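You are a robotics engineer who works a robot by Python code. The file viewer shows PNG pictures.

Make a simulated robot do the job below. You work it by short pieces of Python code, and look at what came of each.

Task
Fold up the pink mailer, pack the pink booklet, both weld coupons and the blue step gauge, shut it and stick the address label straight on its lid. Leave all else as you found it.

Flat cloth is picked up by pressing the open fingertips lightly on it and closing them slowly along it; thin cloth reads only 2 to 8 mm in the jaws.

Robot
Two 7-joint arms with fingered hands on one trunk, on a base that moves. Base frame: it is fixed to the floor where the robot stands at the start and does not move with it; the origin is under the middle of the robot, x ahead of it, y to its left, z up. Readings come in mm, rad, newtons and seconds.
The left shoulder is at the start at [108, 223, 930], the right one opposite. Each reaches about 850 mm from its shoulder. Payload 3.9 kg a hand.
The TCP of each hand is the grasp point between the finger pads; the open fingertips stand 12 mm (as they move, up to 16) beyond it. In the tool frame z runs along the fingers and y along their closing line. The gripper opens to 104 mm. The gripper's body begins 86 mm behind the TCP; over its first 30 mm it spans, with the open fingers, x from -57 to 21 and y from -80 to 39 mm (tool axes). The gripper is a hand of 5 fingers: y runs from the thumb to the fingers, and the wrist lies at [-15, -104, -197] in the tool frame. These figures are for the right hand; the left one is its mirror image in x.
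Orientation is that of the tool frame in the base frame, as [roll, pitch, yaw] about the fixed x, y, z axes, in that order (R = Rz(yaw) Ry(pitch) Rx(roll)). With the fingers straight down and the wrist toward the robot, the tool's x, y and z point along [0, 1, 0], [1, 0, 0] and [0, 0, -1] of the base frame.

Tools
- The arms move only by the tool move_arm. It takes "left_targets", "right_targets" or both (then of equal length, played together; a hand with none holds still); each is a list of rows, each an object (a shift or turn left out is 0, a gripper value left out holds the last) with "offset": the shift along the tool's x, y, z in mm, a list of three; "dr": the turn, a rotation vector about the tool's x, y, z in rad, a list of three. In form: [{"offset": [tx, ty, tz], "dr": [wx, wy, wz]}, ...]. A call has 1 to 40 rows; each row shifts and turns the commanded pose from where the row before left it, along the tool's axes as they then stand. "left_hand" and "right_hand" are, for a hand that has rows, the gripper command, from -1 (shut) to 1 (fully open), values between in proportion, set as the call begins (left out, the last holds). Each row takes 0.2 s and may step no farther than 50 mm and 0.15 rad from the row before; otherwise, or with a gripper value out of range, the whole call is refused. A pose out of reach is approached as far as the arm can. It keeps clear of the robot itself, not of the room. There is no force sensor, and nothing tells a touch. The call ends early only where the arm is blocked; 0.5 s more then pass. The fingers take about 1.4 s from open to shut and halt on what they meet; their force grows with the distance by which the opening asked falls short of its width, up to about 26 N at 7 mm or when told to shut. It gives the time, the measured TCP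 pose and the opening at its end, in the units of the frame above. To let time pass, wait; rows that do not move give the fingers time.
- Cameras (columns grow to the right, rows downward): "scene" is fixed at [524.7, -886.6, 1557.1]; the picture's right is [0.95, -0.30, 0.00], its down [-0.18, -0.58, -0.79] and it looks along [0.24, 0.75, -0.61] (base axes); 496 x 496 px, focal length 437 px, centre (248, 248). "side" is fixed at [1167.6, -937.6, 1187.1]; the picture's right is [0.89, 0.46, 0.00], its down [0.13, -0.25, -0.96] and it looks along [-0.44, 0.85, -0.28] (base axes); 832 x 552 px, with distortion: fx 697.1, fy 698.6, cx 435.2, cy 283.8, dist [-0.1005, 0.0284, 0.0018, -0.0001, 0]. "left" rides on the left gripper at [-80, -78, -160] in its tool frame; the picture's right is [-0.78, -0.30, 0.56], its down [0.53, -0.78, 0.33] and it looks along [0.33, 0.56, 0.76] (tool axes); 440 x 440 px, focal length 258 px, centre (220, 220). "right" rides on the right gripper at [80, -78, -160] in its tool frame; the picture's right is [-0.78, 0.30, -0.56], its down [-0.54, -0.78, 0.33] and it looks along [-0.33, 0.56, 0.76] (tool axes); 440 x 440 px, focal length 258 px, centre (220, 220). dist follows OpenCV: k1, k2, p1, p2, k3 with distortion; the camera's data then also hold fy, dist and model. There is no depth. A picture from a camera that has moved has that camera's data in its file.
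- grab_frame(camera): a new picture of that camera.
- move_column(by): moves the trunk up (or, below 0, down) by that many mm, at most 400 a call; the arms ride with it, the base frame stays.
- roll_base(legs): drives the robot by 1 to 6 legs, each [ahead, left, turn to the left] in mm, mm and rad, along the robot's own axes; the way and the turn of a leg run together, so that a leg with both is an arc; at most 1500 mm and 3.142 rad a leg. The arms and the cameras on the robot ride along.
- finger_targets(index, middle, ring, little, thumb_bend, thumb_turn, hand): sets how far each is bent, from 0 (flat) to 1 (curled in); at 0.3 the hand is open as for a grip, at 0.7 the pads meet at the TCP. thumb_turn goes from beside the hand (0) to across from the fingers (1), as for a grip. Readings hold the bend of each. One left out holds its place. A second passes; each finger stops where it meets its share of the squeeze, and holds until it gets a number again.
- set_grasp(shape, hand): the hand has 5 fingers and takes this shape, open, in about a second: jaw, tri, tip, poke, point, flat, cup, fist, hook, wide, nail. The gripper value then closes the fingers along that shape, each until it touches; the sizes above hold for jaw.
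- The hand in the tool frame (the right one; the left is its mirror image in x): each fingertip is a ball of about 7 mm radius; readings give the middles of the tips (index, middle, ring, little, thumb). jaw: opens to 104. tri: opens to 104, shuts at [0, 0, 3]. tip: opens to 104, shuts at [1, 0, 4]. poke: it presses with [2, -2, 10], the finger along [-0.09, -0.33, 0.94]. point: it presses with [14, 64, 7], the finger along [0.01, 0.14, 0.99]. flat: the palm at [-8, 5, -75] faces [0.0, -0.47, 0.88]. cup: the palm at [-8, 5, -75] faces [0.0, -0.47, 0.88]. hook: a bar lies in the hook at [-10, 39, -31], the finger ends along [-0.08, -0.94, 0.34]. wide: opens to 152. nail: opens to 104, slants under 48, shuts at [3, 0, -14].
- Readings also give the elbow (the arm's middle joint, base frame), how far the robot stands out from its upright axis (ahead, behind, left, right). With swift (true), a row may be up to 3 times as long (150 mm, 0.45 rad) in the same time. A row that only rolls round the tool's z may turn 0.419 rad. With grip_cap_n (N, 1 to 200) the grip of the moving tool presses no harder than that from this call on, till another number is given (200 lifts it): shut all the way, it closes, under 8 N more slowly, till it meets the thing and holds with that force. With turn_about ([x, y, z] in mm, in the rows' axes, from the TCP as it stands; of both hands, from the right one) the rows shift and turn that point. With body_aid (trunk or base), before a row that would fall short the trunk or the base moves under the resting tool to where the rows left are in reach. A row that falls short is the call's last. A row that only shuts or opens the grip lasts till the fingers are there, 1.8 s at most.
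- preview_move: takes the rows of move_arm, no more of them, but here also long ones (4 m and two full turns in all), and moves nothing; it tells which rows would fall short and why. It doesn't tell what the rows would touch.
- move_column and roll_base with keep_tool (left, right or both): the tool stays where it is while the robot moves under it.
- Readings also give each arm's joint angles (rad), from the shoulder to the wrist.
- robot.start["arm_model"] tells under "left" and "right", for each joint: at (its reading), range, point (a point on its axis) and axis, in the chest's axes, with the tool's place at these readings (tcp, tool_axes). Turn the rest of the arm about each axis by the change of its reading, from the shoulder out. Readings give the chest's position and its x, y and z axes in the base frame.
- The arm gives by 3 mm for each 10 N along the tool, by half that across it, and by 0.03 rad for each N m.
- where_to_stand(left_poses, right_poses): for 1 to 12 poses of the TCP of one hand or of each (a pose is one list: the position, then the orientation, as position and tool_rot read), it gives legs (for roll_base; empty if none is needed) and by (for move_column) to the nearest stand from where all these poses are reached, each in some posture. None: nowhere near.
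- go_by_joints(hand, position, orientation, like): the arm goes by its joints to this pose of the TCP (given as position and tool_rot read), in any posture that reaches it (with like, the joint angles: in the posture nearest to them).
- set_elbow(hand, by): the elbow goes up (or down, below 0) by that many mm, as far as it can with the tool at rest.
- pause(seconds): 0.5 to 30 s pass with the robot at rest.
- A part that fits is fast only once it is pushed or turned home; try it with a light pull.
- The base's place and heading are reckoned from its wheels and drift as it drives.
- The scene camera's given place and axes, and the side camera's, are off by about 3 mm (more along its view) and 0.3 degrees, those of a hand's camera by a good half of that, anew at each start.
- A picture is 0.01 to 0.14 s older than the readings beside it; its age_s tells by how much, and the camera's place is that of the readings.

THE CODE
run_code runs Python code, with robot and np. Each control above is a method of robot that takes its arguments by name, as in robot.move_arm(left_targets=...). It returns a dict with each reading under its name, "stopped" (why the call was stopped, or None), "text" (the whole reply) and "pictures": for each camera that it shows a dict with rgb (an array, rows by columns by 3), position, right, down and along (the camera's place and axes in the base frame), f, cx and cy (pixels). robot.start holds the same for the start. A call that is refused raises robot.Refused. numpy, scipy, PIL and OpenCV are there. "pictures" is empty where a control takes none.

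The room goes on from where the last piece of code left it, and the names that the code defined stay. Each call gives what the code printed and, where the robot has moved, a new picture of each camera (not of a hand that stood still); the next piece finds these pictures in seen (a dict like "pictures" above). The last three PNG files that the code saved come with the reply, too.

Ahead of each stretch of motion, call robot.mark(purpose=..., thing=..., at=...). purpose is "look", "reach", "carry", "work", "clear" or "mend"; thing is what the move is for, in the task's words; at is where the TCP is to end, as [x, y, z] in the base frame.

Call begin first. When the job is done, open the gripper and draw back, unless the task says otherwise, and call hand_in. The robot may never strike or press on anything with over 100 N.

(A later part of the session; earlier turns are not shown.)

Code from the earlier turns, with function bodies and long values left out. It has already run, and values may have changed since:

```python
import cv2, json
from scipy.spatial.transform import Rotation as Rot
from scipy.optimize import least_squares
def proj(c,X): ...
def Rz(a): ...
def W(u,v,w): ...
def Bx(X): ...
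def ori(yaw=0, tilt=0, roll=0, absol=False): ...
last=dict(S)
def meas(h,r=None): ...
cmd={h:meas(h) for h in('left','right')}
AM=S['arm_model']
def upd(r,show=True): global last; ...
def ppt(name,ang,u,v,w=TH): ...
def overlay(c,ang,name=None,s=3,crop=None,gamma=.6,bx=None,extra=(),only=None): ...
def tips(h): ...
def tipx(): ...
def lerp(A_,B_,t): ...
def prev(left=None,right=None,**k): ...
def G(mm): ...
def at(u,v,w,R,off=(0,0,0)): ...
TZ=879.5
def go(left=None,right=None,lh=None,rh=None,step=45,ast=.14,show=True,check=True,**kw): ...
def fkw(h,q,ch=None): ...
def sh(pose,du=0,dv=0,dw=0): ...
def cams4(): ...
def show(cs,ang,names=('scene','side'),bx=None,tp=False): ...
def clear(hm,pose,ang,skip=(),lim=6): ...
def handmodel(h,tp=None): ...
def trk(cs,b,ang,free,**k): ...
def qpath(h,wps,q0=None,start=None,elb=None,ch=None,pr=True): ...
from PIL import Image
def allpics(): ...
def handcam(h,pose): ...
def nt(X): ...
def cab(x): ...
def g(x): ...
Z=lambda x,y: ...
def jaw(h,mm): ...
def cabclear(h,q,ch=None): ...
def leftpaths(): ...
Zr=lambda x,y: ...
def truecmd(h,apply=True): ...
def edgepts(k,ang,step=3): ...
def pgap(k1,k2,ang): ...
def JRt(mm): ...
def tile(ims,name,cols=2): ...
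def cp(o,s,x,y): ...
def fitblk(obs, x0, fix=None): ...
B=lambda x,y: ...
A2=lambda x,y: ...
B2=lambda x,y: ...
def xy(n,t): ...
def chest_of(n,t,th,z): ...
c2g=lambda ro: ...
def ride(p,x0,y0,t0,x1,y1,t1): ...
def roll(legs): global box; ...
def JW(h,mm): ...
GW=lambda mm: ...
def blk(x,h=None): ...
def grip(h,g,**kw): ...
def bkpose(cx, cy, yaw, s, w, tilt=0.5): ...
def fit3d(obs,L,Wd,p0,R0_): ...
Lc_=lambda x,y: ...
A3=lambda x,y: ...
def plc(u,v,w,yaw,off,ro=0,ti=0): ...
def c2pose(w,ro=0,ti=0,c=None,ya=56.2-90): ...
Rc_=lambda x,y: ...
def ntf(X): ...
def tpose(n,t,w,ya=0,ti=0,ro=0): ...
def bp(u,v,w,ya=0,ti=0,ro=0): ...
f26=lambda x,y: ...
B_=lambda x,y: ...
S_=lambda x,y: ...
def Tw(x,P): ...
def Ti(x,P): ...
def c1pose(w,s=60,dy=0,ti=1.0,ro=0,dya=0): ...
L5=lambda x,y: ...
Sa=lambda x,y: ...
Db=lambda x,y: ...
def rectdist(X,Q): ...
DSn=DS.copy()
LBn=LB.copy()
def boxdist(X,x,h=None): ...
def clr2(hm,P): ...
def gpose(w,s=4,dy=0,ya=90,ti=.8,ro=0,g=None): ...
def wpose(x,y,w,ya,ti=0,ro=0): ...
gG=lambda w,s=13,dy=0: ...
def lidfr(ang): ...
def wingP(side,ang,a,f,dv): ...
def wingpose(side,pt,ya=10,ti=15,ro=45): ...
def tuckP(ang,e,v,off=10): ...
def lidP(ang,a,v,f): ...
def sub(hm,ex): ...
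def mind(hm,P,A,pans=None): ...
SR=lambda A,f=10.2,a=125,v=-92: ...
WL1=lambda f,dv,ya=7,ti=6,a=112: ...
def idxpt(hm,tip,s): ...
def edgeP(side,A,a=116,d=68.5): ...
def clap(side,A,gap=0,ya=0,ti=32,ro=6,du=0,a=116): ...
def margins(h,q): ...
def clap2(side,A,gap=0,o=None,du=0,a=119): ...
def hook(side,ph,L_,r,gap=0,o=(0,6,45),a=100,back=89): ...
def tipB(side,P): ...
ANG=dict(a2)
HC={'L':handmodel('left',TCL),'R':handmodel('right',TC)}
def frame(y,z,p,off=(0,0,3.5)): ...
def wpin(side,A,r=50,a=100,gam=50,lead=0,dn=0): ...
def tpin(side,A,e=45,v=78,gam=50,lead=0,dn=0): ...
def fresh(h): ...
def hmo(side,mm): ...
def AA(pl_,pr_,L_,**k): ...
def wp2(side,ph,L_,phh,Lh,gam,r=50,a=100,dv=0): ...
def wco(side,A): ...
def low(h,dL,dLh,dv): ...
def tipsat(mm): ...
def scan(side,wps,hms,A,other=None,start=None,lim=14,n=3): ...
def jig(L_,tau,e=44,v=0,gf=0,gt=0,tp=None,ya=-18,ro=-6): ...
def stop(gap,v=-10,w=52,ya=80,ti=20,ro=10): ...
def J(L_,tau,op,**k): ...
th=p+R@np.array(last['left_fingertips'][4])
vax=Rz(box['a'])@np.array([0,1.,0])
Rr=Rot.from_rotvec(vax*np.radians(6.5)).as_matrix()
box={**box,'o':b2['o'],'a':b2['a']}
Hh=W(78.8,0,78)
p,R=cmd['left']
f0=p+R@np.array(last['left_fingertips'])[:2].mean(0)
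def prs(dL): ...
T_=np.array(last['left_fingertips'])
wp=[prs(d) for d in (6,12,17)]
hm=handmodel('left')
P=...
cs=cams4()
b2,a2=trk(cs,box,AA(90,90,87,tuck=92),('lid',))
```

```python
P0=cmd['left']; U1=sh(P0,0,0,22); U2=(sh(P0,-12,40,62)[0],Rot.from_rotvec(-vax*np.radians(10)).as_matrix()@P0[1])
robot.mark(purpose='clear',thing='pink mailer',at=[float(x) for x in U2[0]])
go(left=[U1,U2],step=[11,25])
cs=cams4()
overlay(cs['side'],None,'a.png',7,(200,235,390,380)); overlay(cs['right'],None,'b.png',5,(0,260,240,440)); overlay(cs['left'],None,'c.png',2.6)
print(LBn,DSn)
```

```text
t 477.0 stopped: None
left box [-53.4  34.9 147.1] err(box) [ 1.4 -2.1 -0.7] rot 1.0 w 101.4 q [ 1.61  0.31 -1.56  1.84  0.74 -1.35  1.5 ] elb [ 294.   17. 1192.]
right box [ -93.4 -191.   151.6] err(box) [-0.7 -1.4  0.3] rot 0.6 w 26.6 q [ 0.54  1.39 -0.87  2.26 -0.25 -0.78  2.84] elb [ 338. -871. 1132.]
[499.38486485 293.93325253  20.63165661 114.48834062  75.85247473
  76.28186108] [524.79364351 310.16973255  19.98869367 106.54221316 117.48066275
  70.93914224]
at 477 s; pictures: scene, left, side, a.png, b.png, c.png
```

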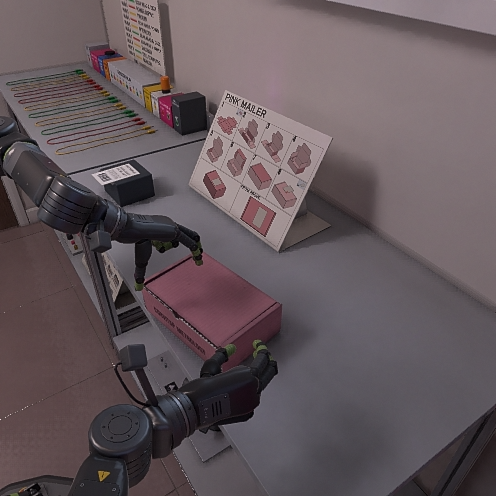

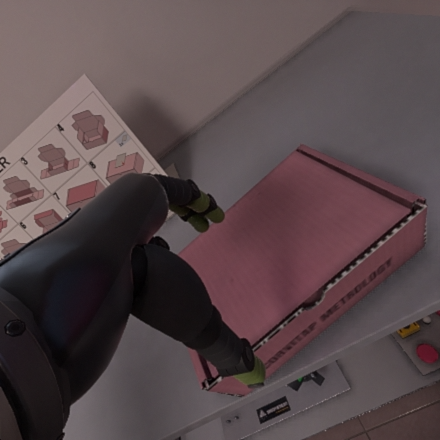

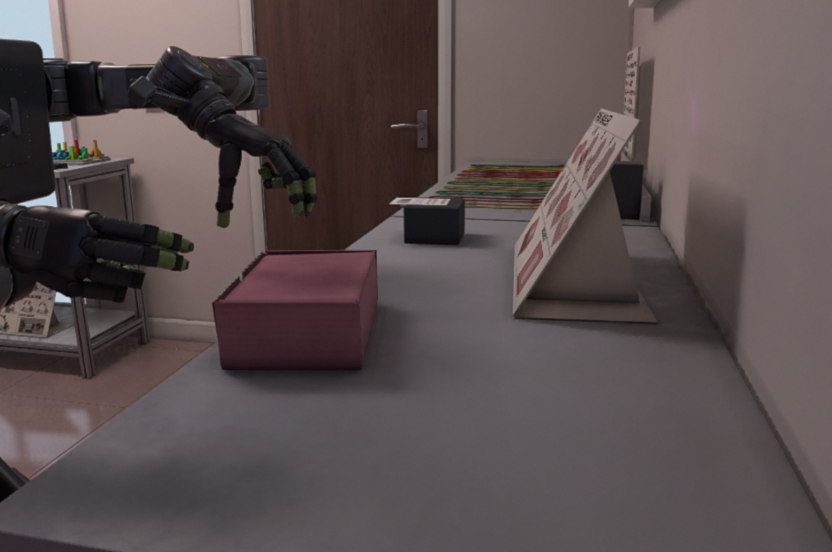

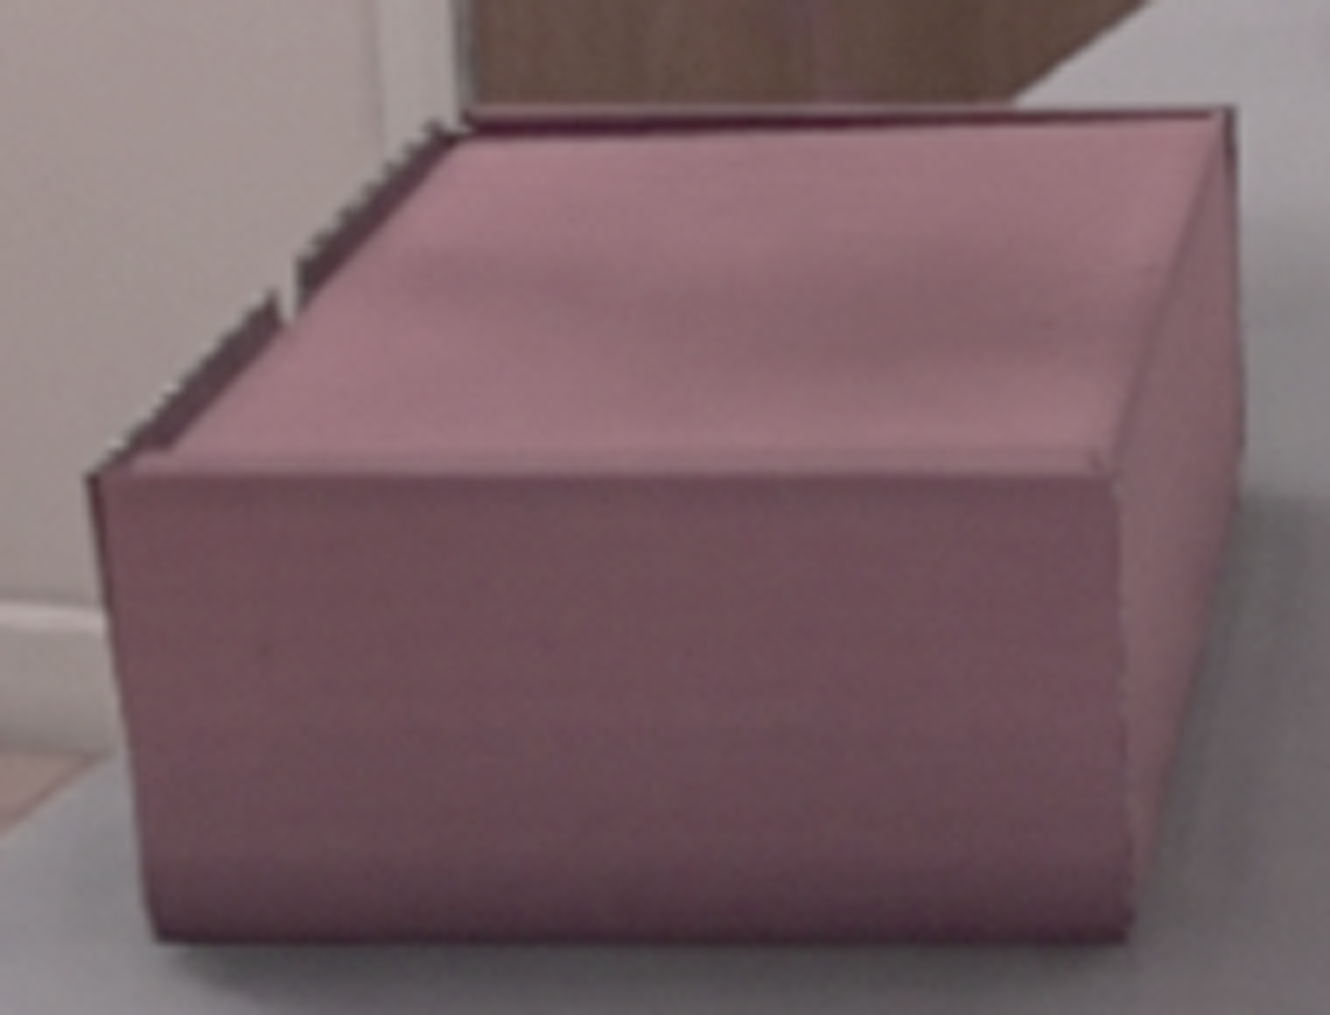

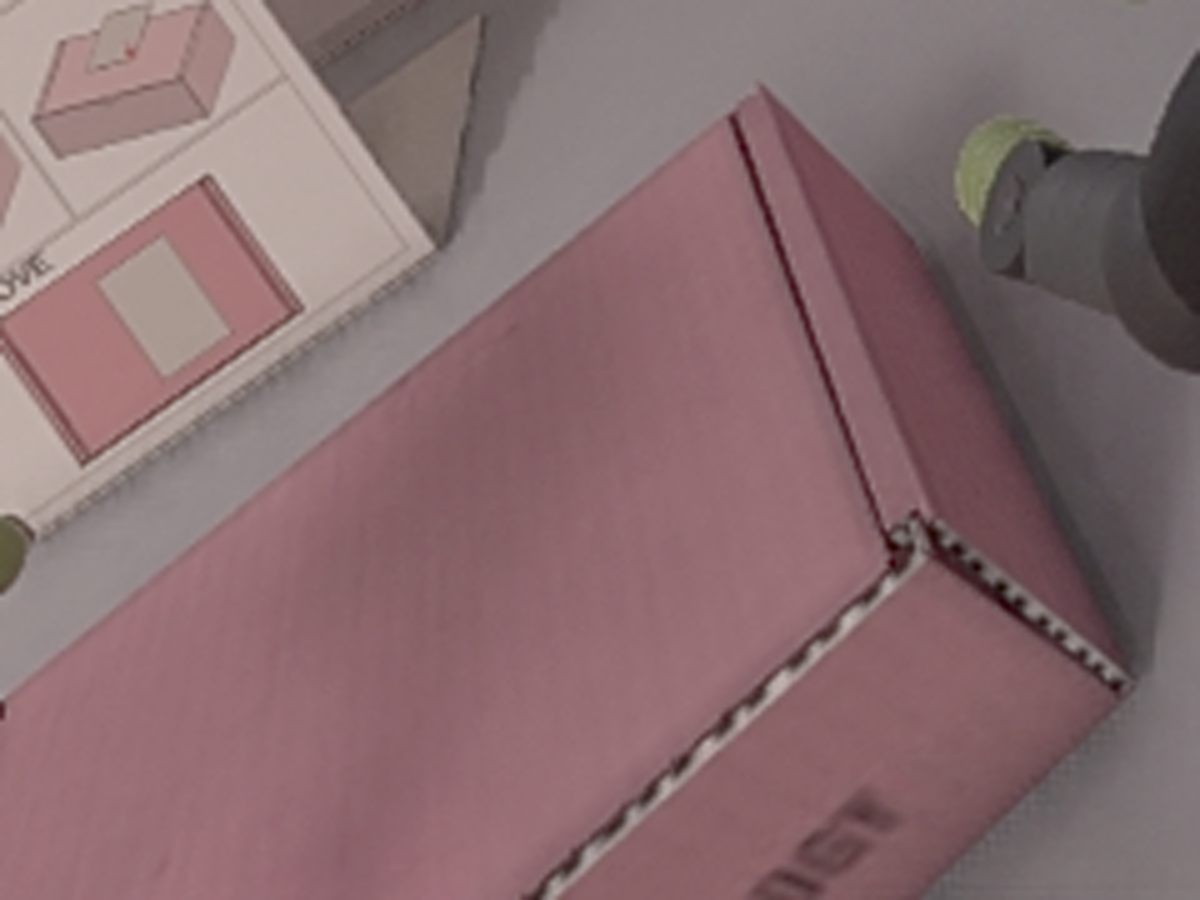

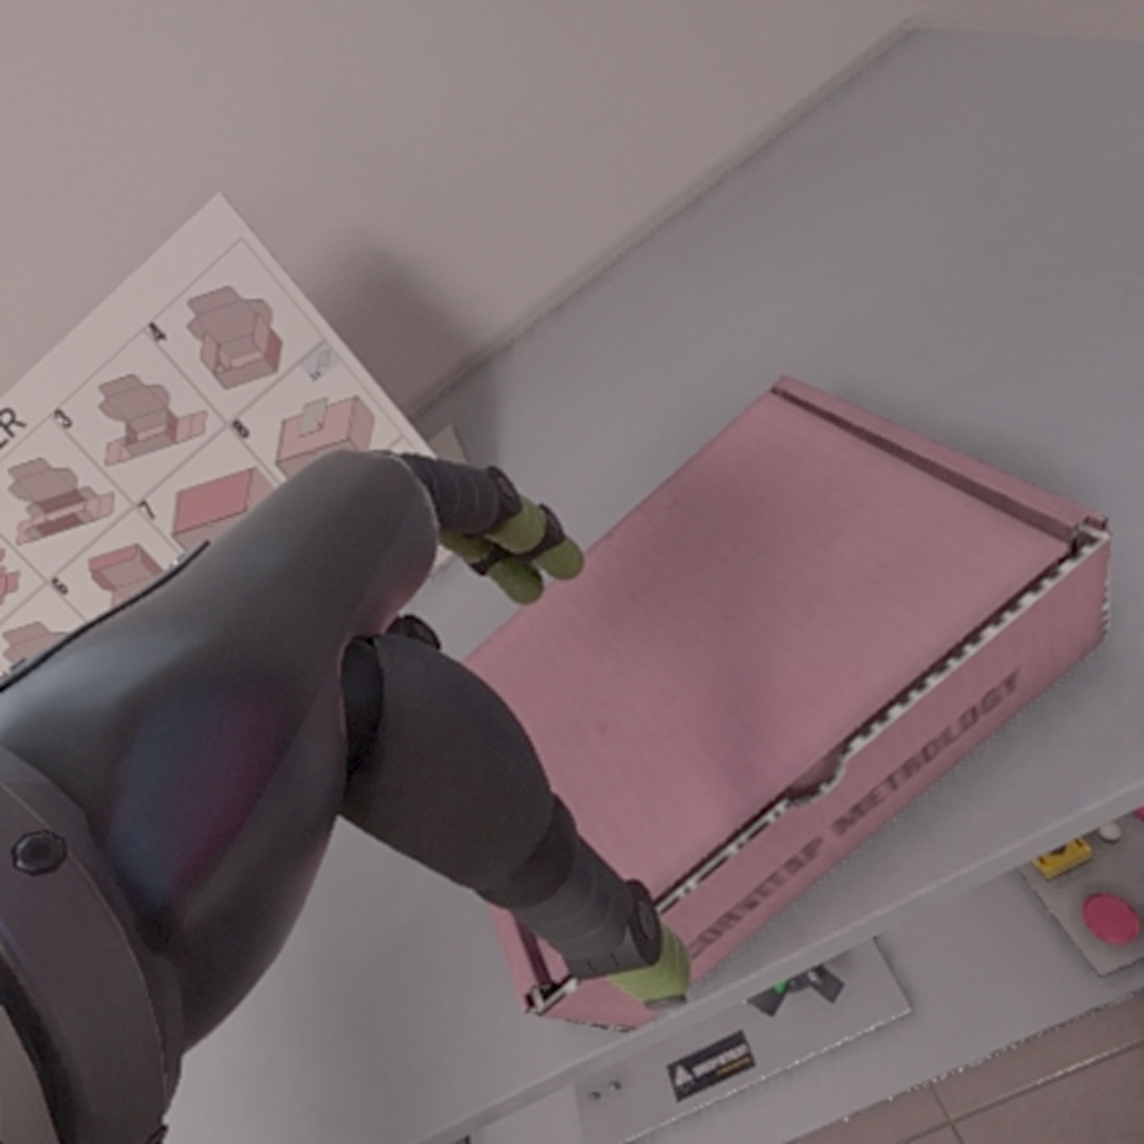

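```python
ANG.update(lid=92,tuck=90,wingL=90,wingR=90); AC=AA(90,90,92,tuck=90)
def lbP(x,y=0,z=0,LB=None):
    LB=LBn if LB is None else LB
    return np.array([LB[0],LB[1],TZ+LB[5]])+Rz(np.radians(LB[2]))@np.array([x,y,z],float)
def lpin(d=16,ti=85,dya=0,back=0,LB=None,y=0):
    LB=LBn if LB is None else LB
    R=ori(LB[2]+dya,ti,0,True); return lbP(-LB[3]/2+d,y,0,LB)-R@np.array([0,0,3.5+back]),R
def lplace(th,dya=0,d=16,v=-22,dti=0):
    # label plane nose-down by th, far end on the lid
    t=np.radians(th); Lx=114.5-d
    return at(57-Lx*np.cos(t),v,78+Lx*np.sin(t),ori(0,90-th,0)@Rot.from_euler('y',np.radians(dya)).as_matrix(),(0,0,3.5))
print(Bx(W(0,0,0)+ori(0,90,0)@np.array([0,0,1.])),Bx(W(0,0,0)+ori(0,90,0)@Rot.from_euler('y',.3).as_matrix()@np.array([0,0,1.])))
hL=HC['L']
for ti in (90,80,70):
  for dya in (-15,0,15):
    P=lpin(ti=ti,dya=dya); mid=(W(-150,250,170),lerp(cmd['left'],P,.55)[1])
    q,o=qpath('left',[mid,lpin(ti=ti,dya=dya,back=70),P],pr=False); print(ti,dya,q.round(2),np.round(o,2).tolist(),clear(hmo('L',30),P,AC,lim=40),clr2(hmo('L',30),P))
P=lpin(ti=85); q,o=qpath('left',[(W(-150,250,170),lerp(cmd['left'],P,.55)[1]),P],pr=False)
for th in (18,25,35):
  for dya in (-20,0,20):
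    Q=lplace(th,dya); q2,o=qpath('left',[(W(-120,280,170),lerp(P,Q,.5)[1]),sh(Q,0,0,40),Q],q0=q,start=P,pr=False); print(th,dya,q2.round(2),np.round(o,2).tolist(),clear(hL,Q,AC,lim=20,skip=('ftL','ftR','wingL','wingR')))
```

```text
[ 1.00000000e+00 -9.39641758e-15  0.00000000e+00] [0.95533649 0.29552021 0.        ]
90 -15 [ 0.49  0.56  0.19  0.67 -0.28  1.21  0.87] [[0.0, 34.49], [0.86, 20.39], [0.63, 0.0]] {'table': (23.8, 'flange')} {'card': (239, 'thumb3'), 'disp': (6, 'thumb3'), 'label': (-10, 'thumb3')}
90 0 [ 0.34  0.41  0.35  0.98 -0.26  0.91  0.66] [[0.0, 38.42], [0.81, 27.61], [0.81, 0.0]] {'table': (28.5, 'flange')} {'card': (239, 'thumb3'), 'disp': (6, 'thumb3'), 'label': (-10, 'thumb3')}
90 15 [ 0.29  0.71 -0.34  1.14 -2.14 -0.95  2.88] [[0.0, 32.14], [0.29, 24.18], [0.12, 0.0]] {'table': (25.9, 'flange')} {'card': (239, 'thumb3'), 'disp': (6, 'thumb3'), 'label': (-10, 'thumb3')}
80 -15 [ 0.36  0.64  0.14  0.92 -0.29  0.94  0.97] [[0.0, 44.01], [1.12, 30.51], [0.89, 0.0]] {} {'card': (243, 'thumb3'), 'disp': (10, 'thumb3'), 'label': (-10, 'thumb3')}
80 0 [ 0.25  0.44  0.35  1.19  2.74 -0.65 -2.31] [[0.0, 49.17], [0.06, 39.64], [0.12, 0.0]] {} {'card': (242, 'thumb3'), 'disp': (10, 'thumb3'), 'label': (-10, 'thumb3')}
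80 15 [ 0.26  0.23  0.47  1.34  2.73 -0.45 -2.57] [[0.0, 40.43], [0.18, 35.04], [0.13, 0.0]] {} {'card': (242, 'thumb3'), 'disp': (10, 'thumb3'), 'label': (-10, 'thumb3')}
70 -15 [ 0.98  1.26 -1.59  1.39 -1.57 -0.9   3.  ] [[0.0, 50.12], [0.0, 44.68], [0.0, 45.18]] {} {'card': (245, 'index3'), 'disp': (12, 'middle3'), 'label': (-10, 'thumb3')}
70 0 [ 0.18  0.56  0.25  1.34 -0.47  0.39  1.03] [[0.0, 57.48], [0.9, 49.34], [0.96, 0.0]] {} {'card': (243, 'index3'), 'disp': (12, 'middle3'), 'label': (-10, 'thumb3')}
70 15 [ 0.24  0.22  0.49  1.49  2.03 -0.25 -1.88] [[0.0, 45.51], [0.58, 43.04], [0.62, 0.0]] {} {'card': (243, 'index3'), 'disp': (12, 'index3'), 'label': (-10, 'thumb3')}
18 -20 [ 0.09 -0.37 -0.52  1.59 -2.21 -0.32  1.93] [[0.13, 0.0], [0.0, 0.0], [0.03, 0.0]] {'front': (8.3, 'thumb2'), 'lid': (9.3, 'thumb2'), 'tuck': (10.3, 'thumb2')}
18 0 [ 0.24 -0.38 -0.74  1.4   1.21  0.87 -1.61] [[0.0, 0.0], [0.0, 8.93], [0.02, 0.0]] {'front': (8.6, 'thumb2'), 'lid': (9.4, 'thumb2'), 'tuck': (10.6, 'thumb2')}
18 20 [ 0.58 -0.4  -1.06  1.05  1.53  1.5  -1.75] [[0.0, 1.34], [0.0, 22.71], [0.0, 0.0]] {'front': (8.2, 'thumb2'), 'lid': (8.7, 'thumb2'), 'tuck': (10.0, 'thumb2')}
25 -20 [ 0.13 -0.37 -0.56  1.67 -1.49 -0.37  1.27] [[0.09, 0.0], [0.0, 0.0], [0.03, 0.0]] {}
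25 0 [ 0.29 -0.37 -0.78  1.49  1.51  0.91 -1.87] [[0.09, 0.0], [0.0, 0.0], [0.03, 0.0]] {}
25 20 [ 0.63 -0.39 -1.07  1.15  1.71  1.51 -1.9 ] [[0.12, 0.0], [0.0, 0.0], [0.01, 0.0]] {}
35 -20 [ 0.24 -0.36 -0.59  1.74 -0.96 -0.61  0.83] [[0.04, 0.0], [0.0, 0.0], [0.04, 0.0]] {}
35 0 [ 0.42 -0.36 -0.81  1.55 -1.26 -1.07  1.01] [[0.03, 0.0], [0.0, 0.0], [0.04, 0.0]] {}
35 20 [ 0.74 -0.38 -1.08  1.23  1.98  1.59 -2.06] [[0.06, 0.0], [0.0, 0.0], [0.02, 0.0]] {}
at 477 s; pictures: none, as the robot has not moved
```

```python
lo,hi=np.array(AM['left']['range']).T
def scanq(P,ch=None,h='left'):
    lo,hi=np.array(AM[h]['range']).T; out=[]
    for q3 in (-1.6,-1.2,-.8,-.4,0,.4):
        for w0 in ((0,.8,.7),(0,-.8,1.),(-1.5,-.8,2.),(1.5,.8,-1.)):
            q0=np.array([.5,.3,q3,1.4,*w0])
            def f(q):
                p,R,_=fkw(h,q,ch); return np.concatenate([p-P[0],200*Rot.from_matrix(R.T@P[1]).as_rotvec(),[(q[2]-q3)*100]])
            s=least_squares(f,q0,bounds=(lo,hi))
            if np.linalg.norm(s.fun)<2:
                t=tuple(s.x.round(1).tolist())
                if t not in out: out.append(t)
    return out
for dya in (0,-20):
    print('pick',dya); [print('  ',t) for t in scanq(lpin(ti=85,dya=dya))]
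    print('place',dya); [print('  ',t) for t in scanq(lplace(25,dya))]
```

```text
pick 0
   (0.9, 1.1, -1.6, 1.1, 1.6, 1.3, -0.0)
   (0.7, 1.0, -1.2, 1.1, 1.4, 1.2, -0.0)
   (0.5, 1.0, -0.8, 1.1, 1.2, 1.0, 0.0)
   (0.3, 0.8, -0.4, 1.1, 0.8, 0.9, 0.1)
   (0.2, 0.6, -0.0, 1.1, 0.3, 0.8, 0.4)
   (0.3, 0.4, 0.4, 1.1, -0.4, 0.8, 0.8)
place 0
   (1.0, -0.1, -1.6, 1.5, 2.4, 1.7, -1.6)
   (1.0, -0.1, -1.6, 1.5, -0.8, -1.7, 1.6)
   (0.7, -0.1, -1.2, 1.5, 2.0, 1.4, -1.8)
   (0.7, -0.1, -1.2, 1.5, -1.2, -1.4, 1.4)
   (0.3, -0.4, -0.8, 1.5, 1.5, 0.9, -1.9)
   (0.3, -0.4, -0.8, 1.5, -1.6, -0.9, 1.3)
pick -20
   (0.9, 0.9, -1.6, 0.7, 1.2, 1.4, 0.5)
   (0.8, 0.9, -1.2, 0.7, 0.9, 1.3, 0.6)
   (0.6, 0.9, -0.8, 0.7, 0.6, 1.2, 0.7)
   (0.5, 0.8, -0.4, 0.7, 0.3, 1.2, 0.8)
   (0.5, 0.7, -0.0, 0.7, -0.2, 1.2, 0.9)
   (0.5, 0.5, 0.4, 0.7, -0.6, 1.2, 1.1)
place -20
   (1.0, 0.1, -1.6, 1.7, 2.3, 1.4, -1.3)
   (1.0, 0.1, -1.6, 1.7, -0.8, -1.4, 1.8)
   (0.7, 0.1, -1.2, 1.7, 2.1, 1.1, -1.6)
   (0.7, 0.1, -1.2, 1.7, -1.1, -1.1, 1.6)
   (0.3, -0.1, -0.8, 1.7, 1.8, 0.7, -1.8)
   (0.3, -0.1, -0.8, 1.7, -1.3, -0.7, 1.4)
at 477 s; pictures: none, as the robot has not moved
```

```python
def ikq(P,q0,q3,h='left'):
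    lo,hi=np.array(AM[h]['range']).T
    def f(q):
        p,R,_=fkw(h,q); return np.concatenate([p-P[0],200*Rot.from_matrix(R.T@P[1]).as_rotvec(),[(q[2]-q3)*100]])
    s=least_squares(f,q0,bounds=(lo,hi)); return s.x
DYA=-12
Ppre=lpin(d=14,ti=80,dya=DYA,back=62); Ppre=(Ppre[0]+[0,0,2],Ppre[1])
qa=np.array(last['left_joint angles']); qb=ikq(Ppre,np.array([.6,1.1,-1.2,1.4,1.3,1.1,.1]),-1.1); print(qb.round(2))
def jpath(qa,qb,Pa,Pb,n,bump=None,h='left'):
    out=[]; ea=Pa[0]-fkw(h,qa)[0]; Ra=Pa[1]@fkw(h,qa)[1].T
    for s_ in np.arange(1,n+1)/n:
        q=qa+(qb-qa)*s_+(0 if bump is None else np.array(bump)*np.sin(np.pi*s_)); p,R,pts=fkw(h,q)
        out.append((p+ea*(1-s_),Rot.from_rotvec(Rot.from_matrix(Ra).as_rotvec()*(1-s_)).as_matrix()@R))
    out[-1]=Pb; return out
h36=hmo('L',36)
JP=jpath(qa,qb,cmd['left'],Ppre,18)
for P in JP: print(np.round(ntf(P[0])),round(P[0][2]-TZ),clear(h36,P,AC,lim=40,skip=('ftL','ftR','wingL','wingR','btL','btR')),clr2(h36,P))
prev(left=JP);
```

```text
[ 0.5   1.25 -1.1   1.23  1.2   1.16  0.25]
[ 493. -408.] 131 {'front': (34.1, 'thumb3'), 'lid': (34.9, 'thumb3'), 'tuck': (35.2, 'thumb3')} {'card': (302, 'middle2'), 'disp': (446, 'palm'), 'label': (455, 'palm')}
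[ 502. -404.] 117 {'front': (26.4, 'thumb3'), 'lid': (20.8, 'thumb3'), 'tuck': (24.0, 'thumb3')} {'card': (286, 'middle2'), 'disp': (429, 'palm'), 'label': (433, 'wrist')}
[ 511. -396.] 104 {'front': (27.4, 'thumb3'), 'lid': (8.2, 'thumb3'), 'tuck': (20.9, 'thumb3')} {'card': (270, 'middle2'), 'disp': (398, 'wrist'), 'label': (399, 'wrist')}
[ 521. -384.] 93 {'front': (36.4, 'thumb3'), 'lid': (-3.3, 'thumb3'), 'tuck': (27.7, 'thumb3'), 'outL': (33.6, 'little2'), 'rimL': (31.5, 'little2'), 'inL': (31.5, 'little2')} {'card': (254, 'middle2'), 'disp': (362, 'wrist'), 'label': (363, 'wrist')}
[ 532. -368.] 83 {'back': (31.6, 'middle2'), 'lid': (-8.1, 'middle3'), 'outL': (16.7, 'little2'), 'rimL': (14.9, 'ring2'), 'inL': (14.9, 'ring2')} {'card': (239, 'middle2'), 'disp': (326, 'wrist'), 'label': (326, 'wrist')}
[ 542. -347.] 75 {'back': (15.9, 'middle2'), 'lid': (-10.6, 'thumb3'), 'outL': (2.8, 'ring2'), 'rimL': (-2.9, 'thumb2'), 'inL': (-2.9, 'thumb2')} {'card': (224, 'middle2'), 'disp': (289, 'wrist'), 'label': (289, 'wrist')}
[ 552. -322.] 67 {'back': (0.8, 'middle2'), 'lid': (-9.2, 'middle2'), 'outL': (-9.0, 'thumb3'), 'rimL': (-2.7, 'middle2'), 'inL': (-9.8, 'thumb3')} {'card': (211, 'middle2'), 'disp': (252, 'wrist'), 'label': (252, 'wrist')}
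[ 560. -291.] 59 {'base': (38.2, 'thumb3'), 'back': (5.5, 'index2'), 'lid': (5.6, 'index3'), 'outL': (-8.0, 'index3'), 'rimL': (-3.8, 'index3'), 'inL': (-1.0, 'index3'), 'table': (35.8, 'thumb3')} {'card': (200, 'middle2'), 'disp': (218, 'wrist'), 'label': (215, 'wrist')}
[ 566. -256.] 53 {'back': (29.9, 'index3'), 'lid': (39.2, 'index3'), 'outL': (26.3, 'index3'), 'rimL': (29.6, 'index3'), 'inL': (33.3, 'index3'), 'table': (27.7, 'thumb3')} {'card': (190, 'middle2'), 'disp': (186, 'wrist'), 'label': (181, 'wrist')}
[ 570. -216.] 47 {'table': (20.5, 'thumb3')} {'card': (184, 'middle2'), 'disp': (160, 'wrist'), 'label': (151, 'wrist')}
[ 570. -173.] 43 {'table': (14.6, 'thumb3')} {'card': (182, 'middle2'), 'disp': (139, 'wrist'), 'label': (127, 'wrist')}
[ 566. -127.] 40 {'table': (10.4, 'thumb3')} {'card': (184, 'middle2'), 'disp': (114, 'palm'), 'label': (107, 'wrist')}
[558. -80.] 40 {'table': (8.5, 'thumb3')} {'card': (190, 'middle3'), 'disp': (74, 'palm'), 'label': (80, 'palm')}
[546. -31.] 42 {'table': (9.7, 'thumb3')} {'card': (200, 'middle3'), 'disp': (38, 'palm'), 'label': (39, 'palm')}
[528.  18.] 48 {'table': (14.4, 'thumb3')} {'card': (217, 'middle3'), 'disp': (26, 'little1'), 'label': (10, 'little1')}
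[507.  65.] 58 {'table': (23.2, 'thumb3')} {'card': (239, 'middle3'), 'disp': (15, 'middle3'), 'label': (6, 'ring1')}
[482. 109.] 72 {'table': (36.5, 'thumb3')} {'card': (271, 'middle3'), 'disp': (36, 'middle3'), 'label': (10, 'middle3')}
[454. 150.] 90 {} {'card': (306, 'thumb3'), 'disp': (70, 'middle3'), 'label': (38, 'thumb3')}
25 rows: every row is in reach
left fingertips at the last pose, as now bent (base frame): [[405.0, 260.0, 1017.0], [403.0, 276.0, 1018.0], [331.0, 282.0, 974.0], [324.0, 292.0, 974.0], [378.0, 268.0, 903.0]]
at 477 s; pictures: scene, side
```

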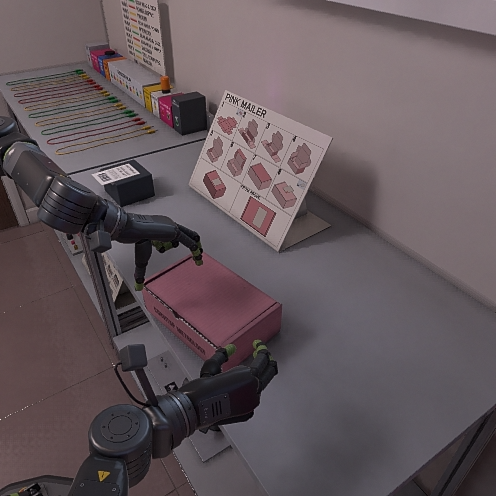

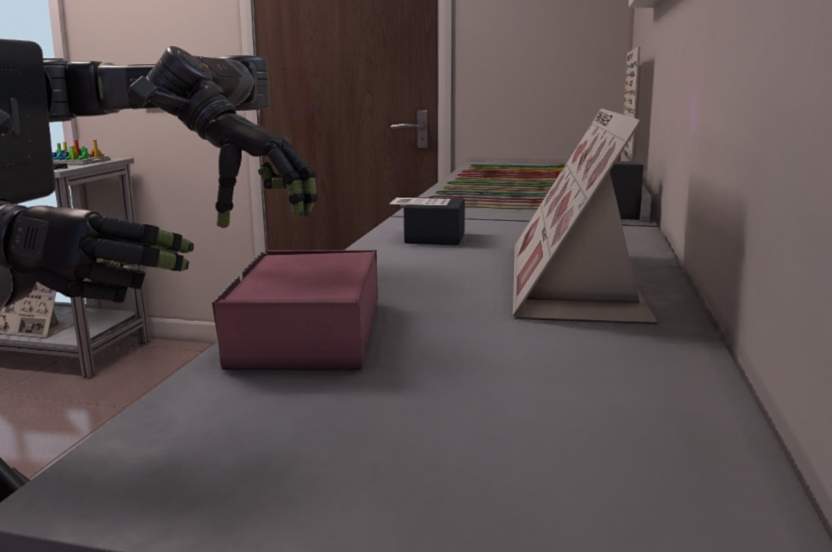

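```python
def wpath(qa,qb,Pa,Pb,n,lift=0,h='left',ease=lambda s:s,side=np.zeros(3)):
    out=[]; qs=[]; q=qa.copy(); ea=Pa[0]-fkw(h,qa)[0]; Ra=Pa[1]@fkw(h,qa)[1].T
    for s_ in np.arange(1,n+1)/n:
        w=qa+(qb-qa)*ease(s_); tgt=Pa[0]+(Pb[0]-Pa[0])*s_+(np.array([0,0,lift])+side)*np.sin(np.pi*s_)
        def mk(x): return np.array([x[0],x[1],w[2],x[2],*w[4:]])
        s=least_squares(lambda x:fkw(h,mk(x))[0]+ea*(1-s_)-tgt,q[[0,1,3]]); q=mk(s.x); qs.append(q)
        out.append((tgt,Rot.from_rotvec(Rot.from_matrix(Ra).as_rotvec()*(1-s_)).as_matrix()@fkw(h,q)[1]))
    out[-1]=Pb; return out,qs
JP,qs=wpath(qa,qb,cmd['left'],Ppre,16,lift=15)
for P,q in zip(JP,qs): print(np.round(ntf(P[0])),round(P[0][2]-TZ),q.round(2),clear(h36,P,AC,lim=45,skip=('ftL','ftR','wingL','wingR','btL','btR')),clr2(h36,P)['label'],np.round(ntf(fkw('left',q)[2][3])))
prev(left=JP);
```

```text
[ 483. -375.] 147 [ 1.58  0.48 -1.53  1.92  0.77 -1.2   1.42] {} (428, 'palm') [264. -17.]
[ 481. -340.] 146 [ 1.53  0.64 -1.5   1.98  0.79 -1.04  1.34] {} (387, 'palm') [235.  26.]
[ 479. -305.] 145 [ 1.48  0.79 -1.47  2.01  0.82 -0.88  1.27] {} (346, 'palm') [201.  62.]
[ 477. -270.] 144 [ 1.42  0.92 -1.44  2.03  0.85 -0.72  1.19] {} (307, 'palm') [166.  90.]
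[ 475. -235.] 142 [ 1.35  1.04 -1.42  2.03  0.88 -0.57  1.11] {} (271, 'palm') [131. 111.]
[ 473. -200.] 140 [ 1.28  1.15 -1.39  2.02  0.91 -0.41  1.03] {} (236, 'palm') [ 98. 126.]
[ 471. -165.] 137 [ 1.2   1.24 -1.36  2.    0.94 -0.25  0.95] {} (204, 'palm') [ 69. 136.]
[ 469. -130.] 134 [ 1.12  1.31 -1.33  1.96  0.97 -0.1   0.87] {} (174, 'palm') [ 44. 143.]
[467. -95.] 130 [ 1.03  1.37 -1.3   1.92  1.    0.06  0.8 ] {} (146, 'palm') [ 24. 146.]
[465. -60.] 125 [ 0.94  1.41 -1.27  1.86  1.03  0.22  0.72] {} (123, 'palm') [ 10. 148.]
[464. -25.] 120 [ 0.85  1.43 -1.24  1.79  1.05  0.37  0.64] {} (99, 'little1') [  1. 149.]
[462.  10.] 115 [ 0.76  1.44 -1.22  1.72  1.08  0.53  0.56] {} (81, 'little1') [ -4. 149.]
[460.  45.] 109 [ 0.68  1.43 -1.19  1.62  1.11  0.69  0.48] {} (67, 'middle3') [ -5. 149.]
[458.  80.] 103 [ 0.6   1.4  -1.16  1.51  1.14  0.85  0.4 ] {} (48, 'middle3') [ -3. 147.]
[456. 115.] 96 [ 0.54  1.34 -1.13  1.39  1.17  1.    0.33] {} (43, 'thumb3') [  3. 142.]
[454. 150.] 90 [ 0.5   1.25 -1.1   1.23  1.2   1.16  0.25] {} (38, 'thumb3') [ 13. 134.]
18 rows: every row is in reach
left fingertips at the last pose, as now bent (base frame): [[405.0, 259.0, 1017.0], [402.0, 276.0, 1018.0], [331.0, 282.0, 974.0], [323.0, 292.0, 974.0], [377.0, 268.0, 903.0]]
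at 477 s; pictures: scene, side
```

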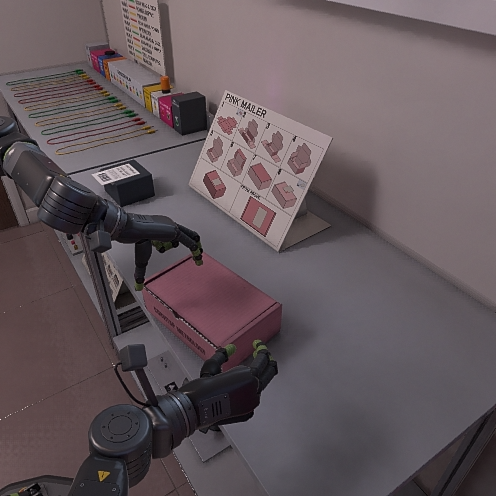

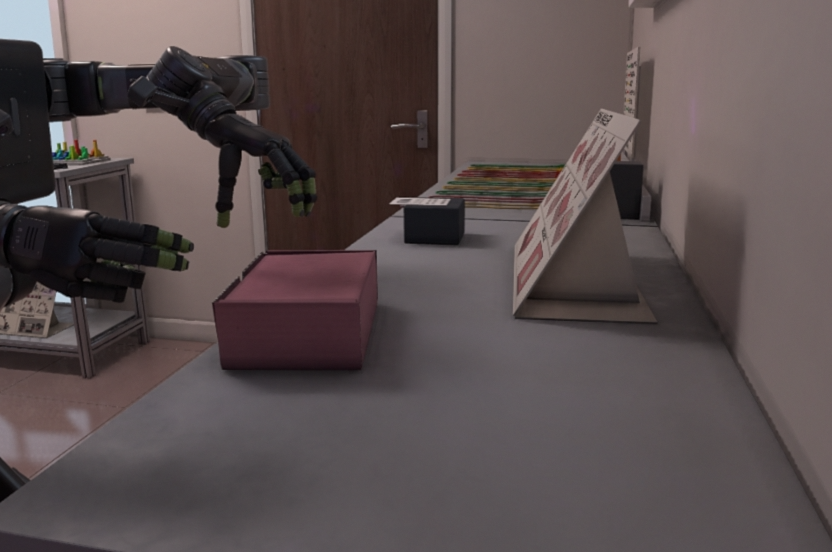

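```python
robot.mark(purpose='reach',thing='address label',at=[float(x) for x in lpin(d=14,ti=85,dya=DYA)[0]])
go(left=JP,lh=G(36),step=45,ast=.15)
cs=cams4()
def lbov(c,LB,name=None,s=3,crop=None,DS=None,tp=True):
    im=overlay(c,None,None,s,crop,extra=tipx() if tp else ()); x0,y0=(crop or (0,0))[:2]
    Q=[lbP(a*LB[3]/2,b*LB[4]/2,0,LB) for a,b in((-1,-1),(1,-1),(1,1),(-1,1))]
    uv=(proj(c,np.array(Q))-[x0,y0]+.5)*s; cv2.polylines(im,[np.round(uv*8).astype(np.int32)],True,(0,255,0),1,cv2.LINE_AA,3)
    if name: Image.fromarray(im).save(name)
    return im
lbov(cs['left'],LBn,'a.png',2.6); lbov(cs['side'],LBn,'b.png',6,(300,160,490,270)); lbov(cs['scene'],LBn,'c.png',7,(20,130,180,240));
```

```text
t 482.0 stopped: None
left box [ 25.1 590.   90.2] err(box) [-4.8 -0.9  0.5] rot 0.6 w 36.2 q [-0.    0.95 -0.09  1.28  0.51  0.84  0.52] elb [-55.  79. 998.]
right box [ -94.4 -188.9  152.9] err(box) [-1.6  0.7  1.6] rot 0.5 w 26.6 q [ 0.53  1.39 -0.87  2.26 -0.25 -0.78  2.84] elb [ 341. -873. 1128.]
at 482 s; pictures: scene, left, side, a.png, b.png, c.png
```

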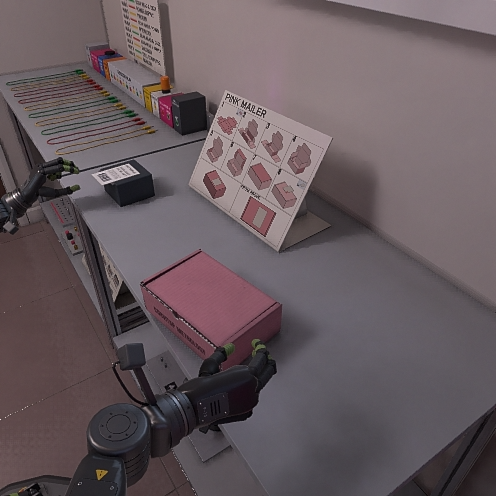

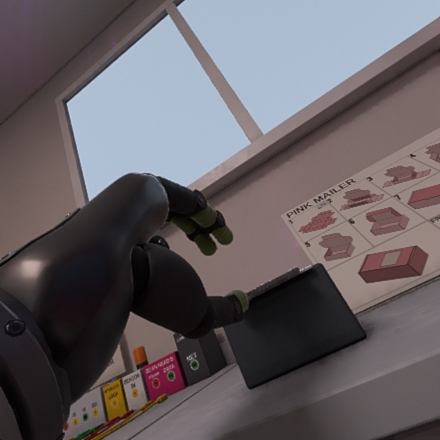

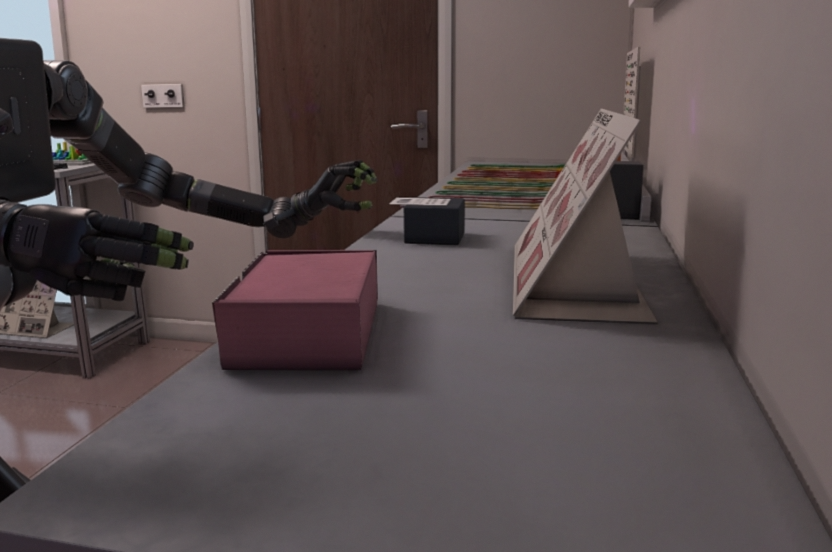

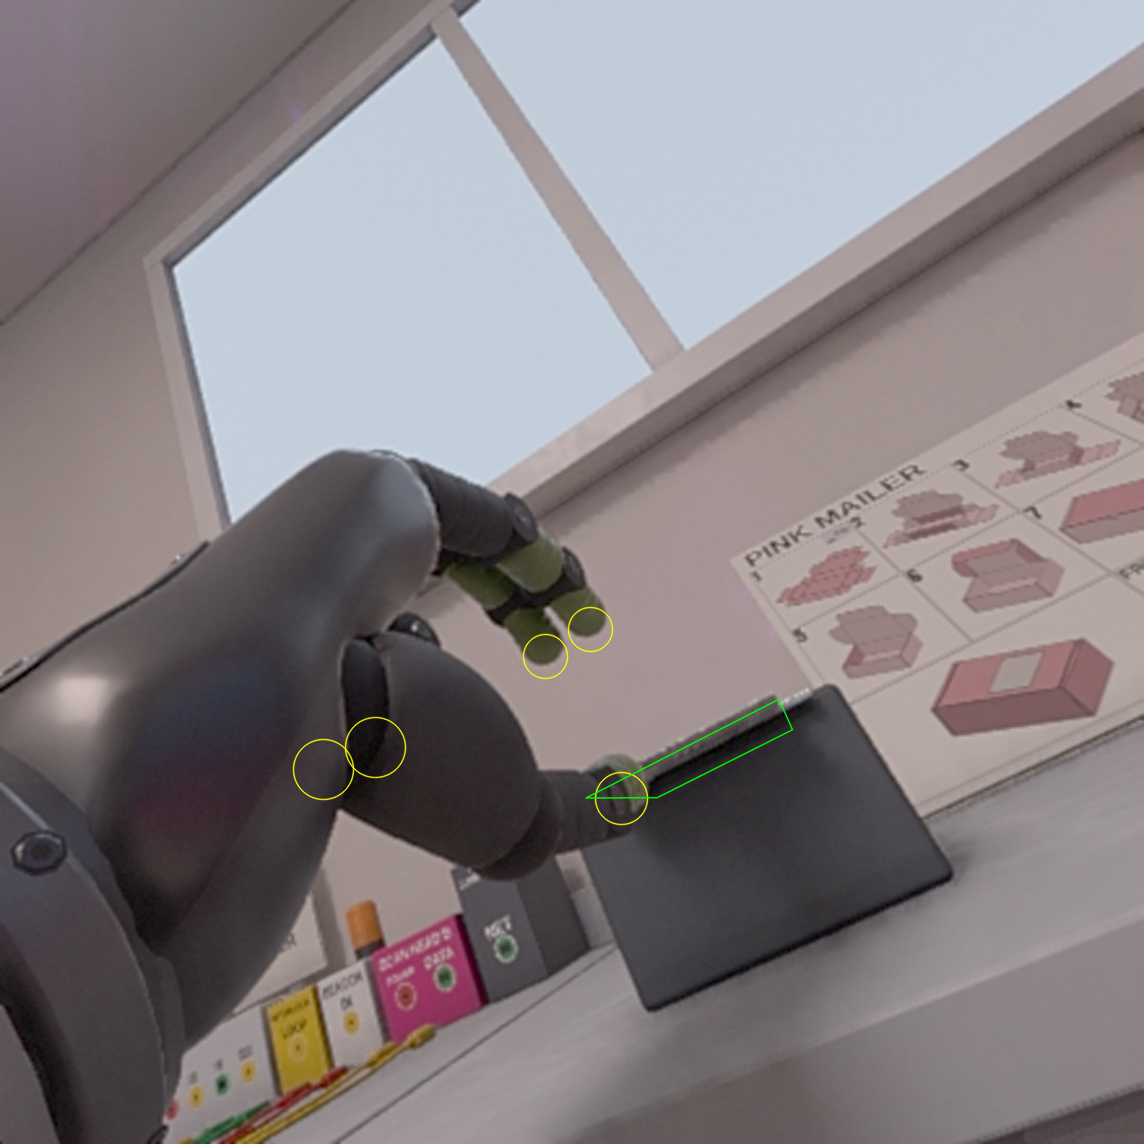

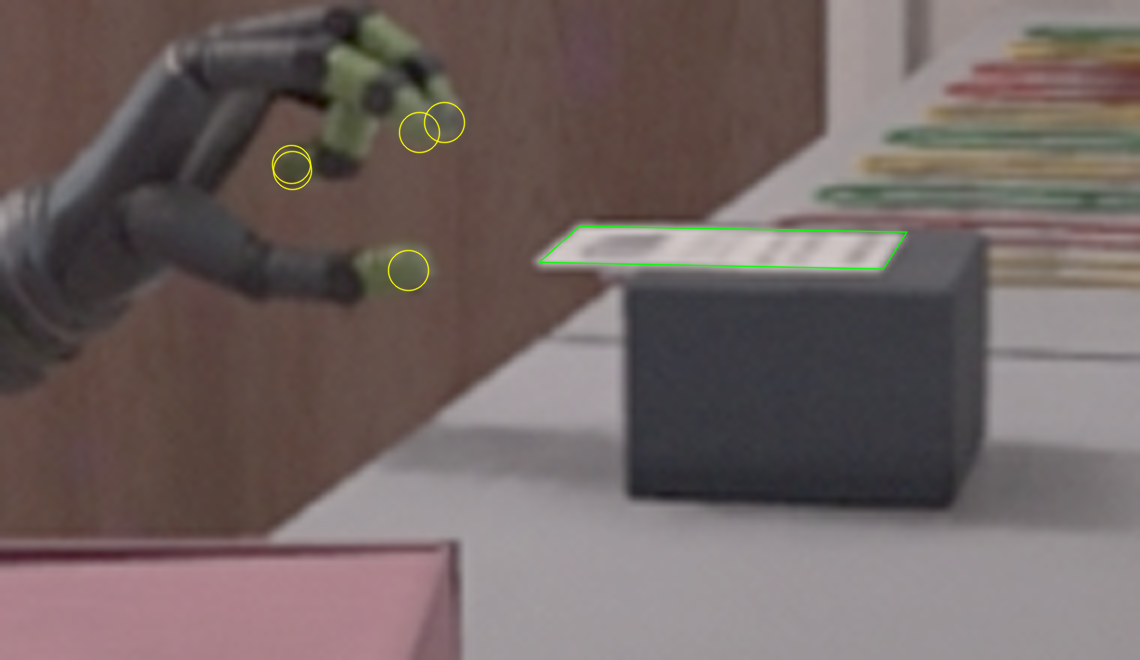

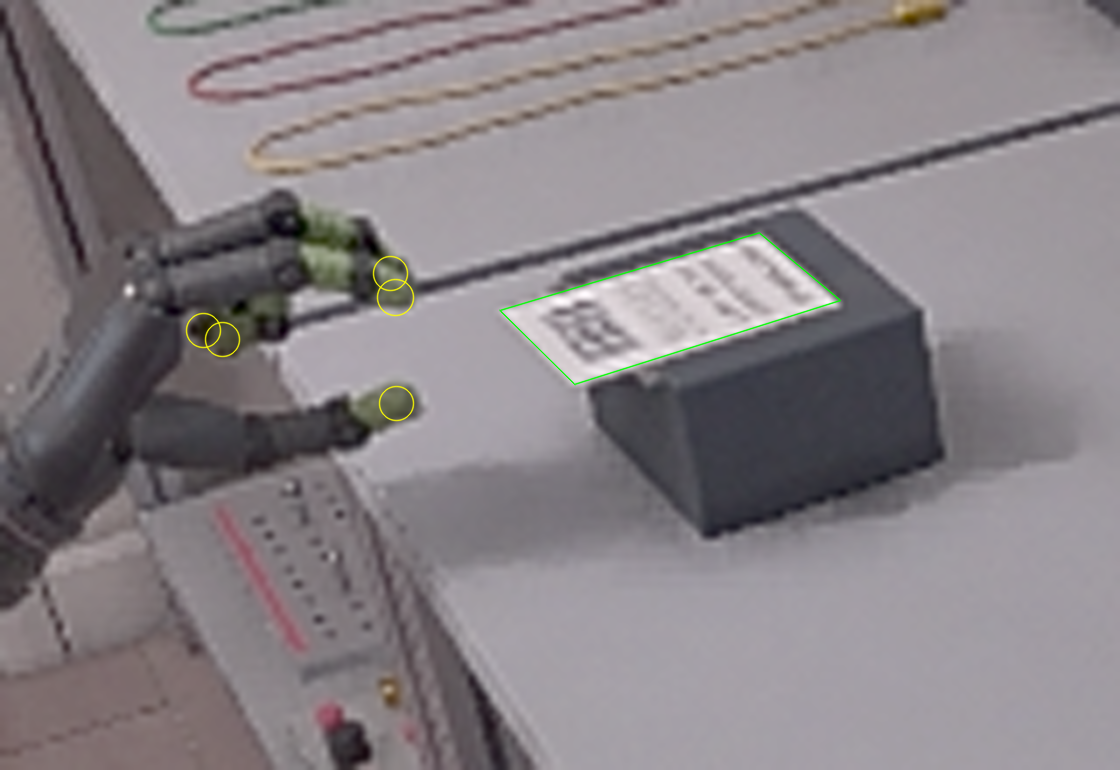

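```python
truecmd('left')
PG=lpin(d=11.5,ti=85,dya=DYA); e0=meas('left')[0]-cmd['left'][0]; print(e0.round(1))
PG=(PG[0]-.5*e0+[0,0,.5],PG[1]); Pm=(PG[0]-PG[1]@np.array([0,0,28.]),PG[1])
go(left=[Pm,PG],lh=G(26),step=[18,10])
cs=cams4()
def Lb(X): return (X-lbP(-LBn[3]/2))@Rz(np.radians(LBn[2]))
print(Lb(tips('left')).round(1),Lb(meas('left')[0]).round(1))
lbov(cs['left'],LBn,'a.png',2.6); lbov(cs['side'],LBn,'b.png',6,(300,160,490,270)); lbov(cs['scene'],LBn,'c.png',7,(20,130,180,240));
```

```text
left true cmd - mine [-4.4 -0.5  2.1]
[-0.2 -0.5 -1.6]
t 484.2 stopped: None
left box [ 84.6 570.8  76.3] err(box) [-0.6 -0.6 -1.6] rot 0.7 w 26.2 q [ 0.34  0.8  -0.26  0.96  0.37  0.96  0.57] elb [ 28.  75. 967.]
right box [ -94.  -189.1  152.7] err(box) [-1.3  0.5  1.4] rot 0.5 w 26.6 q [ 0.55  1.4  -0.86  2.28 -0.22 -0.78  2.83] elb [ 343. -871. 1126.]
[[ 11.6  -9.2  20. ]
 [ 15.5   7.7  20. ]
 [-42.8  36.2  -2.1]
 [-46.3  48.1  -2.4]
 [  8.9  -0.1 -21.4]] [7.8 0.2 0. ]
at 484 s; pictures: scene, left, side, a.png, b.png, c.png
```

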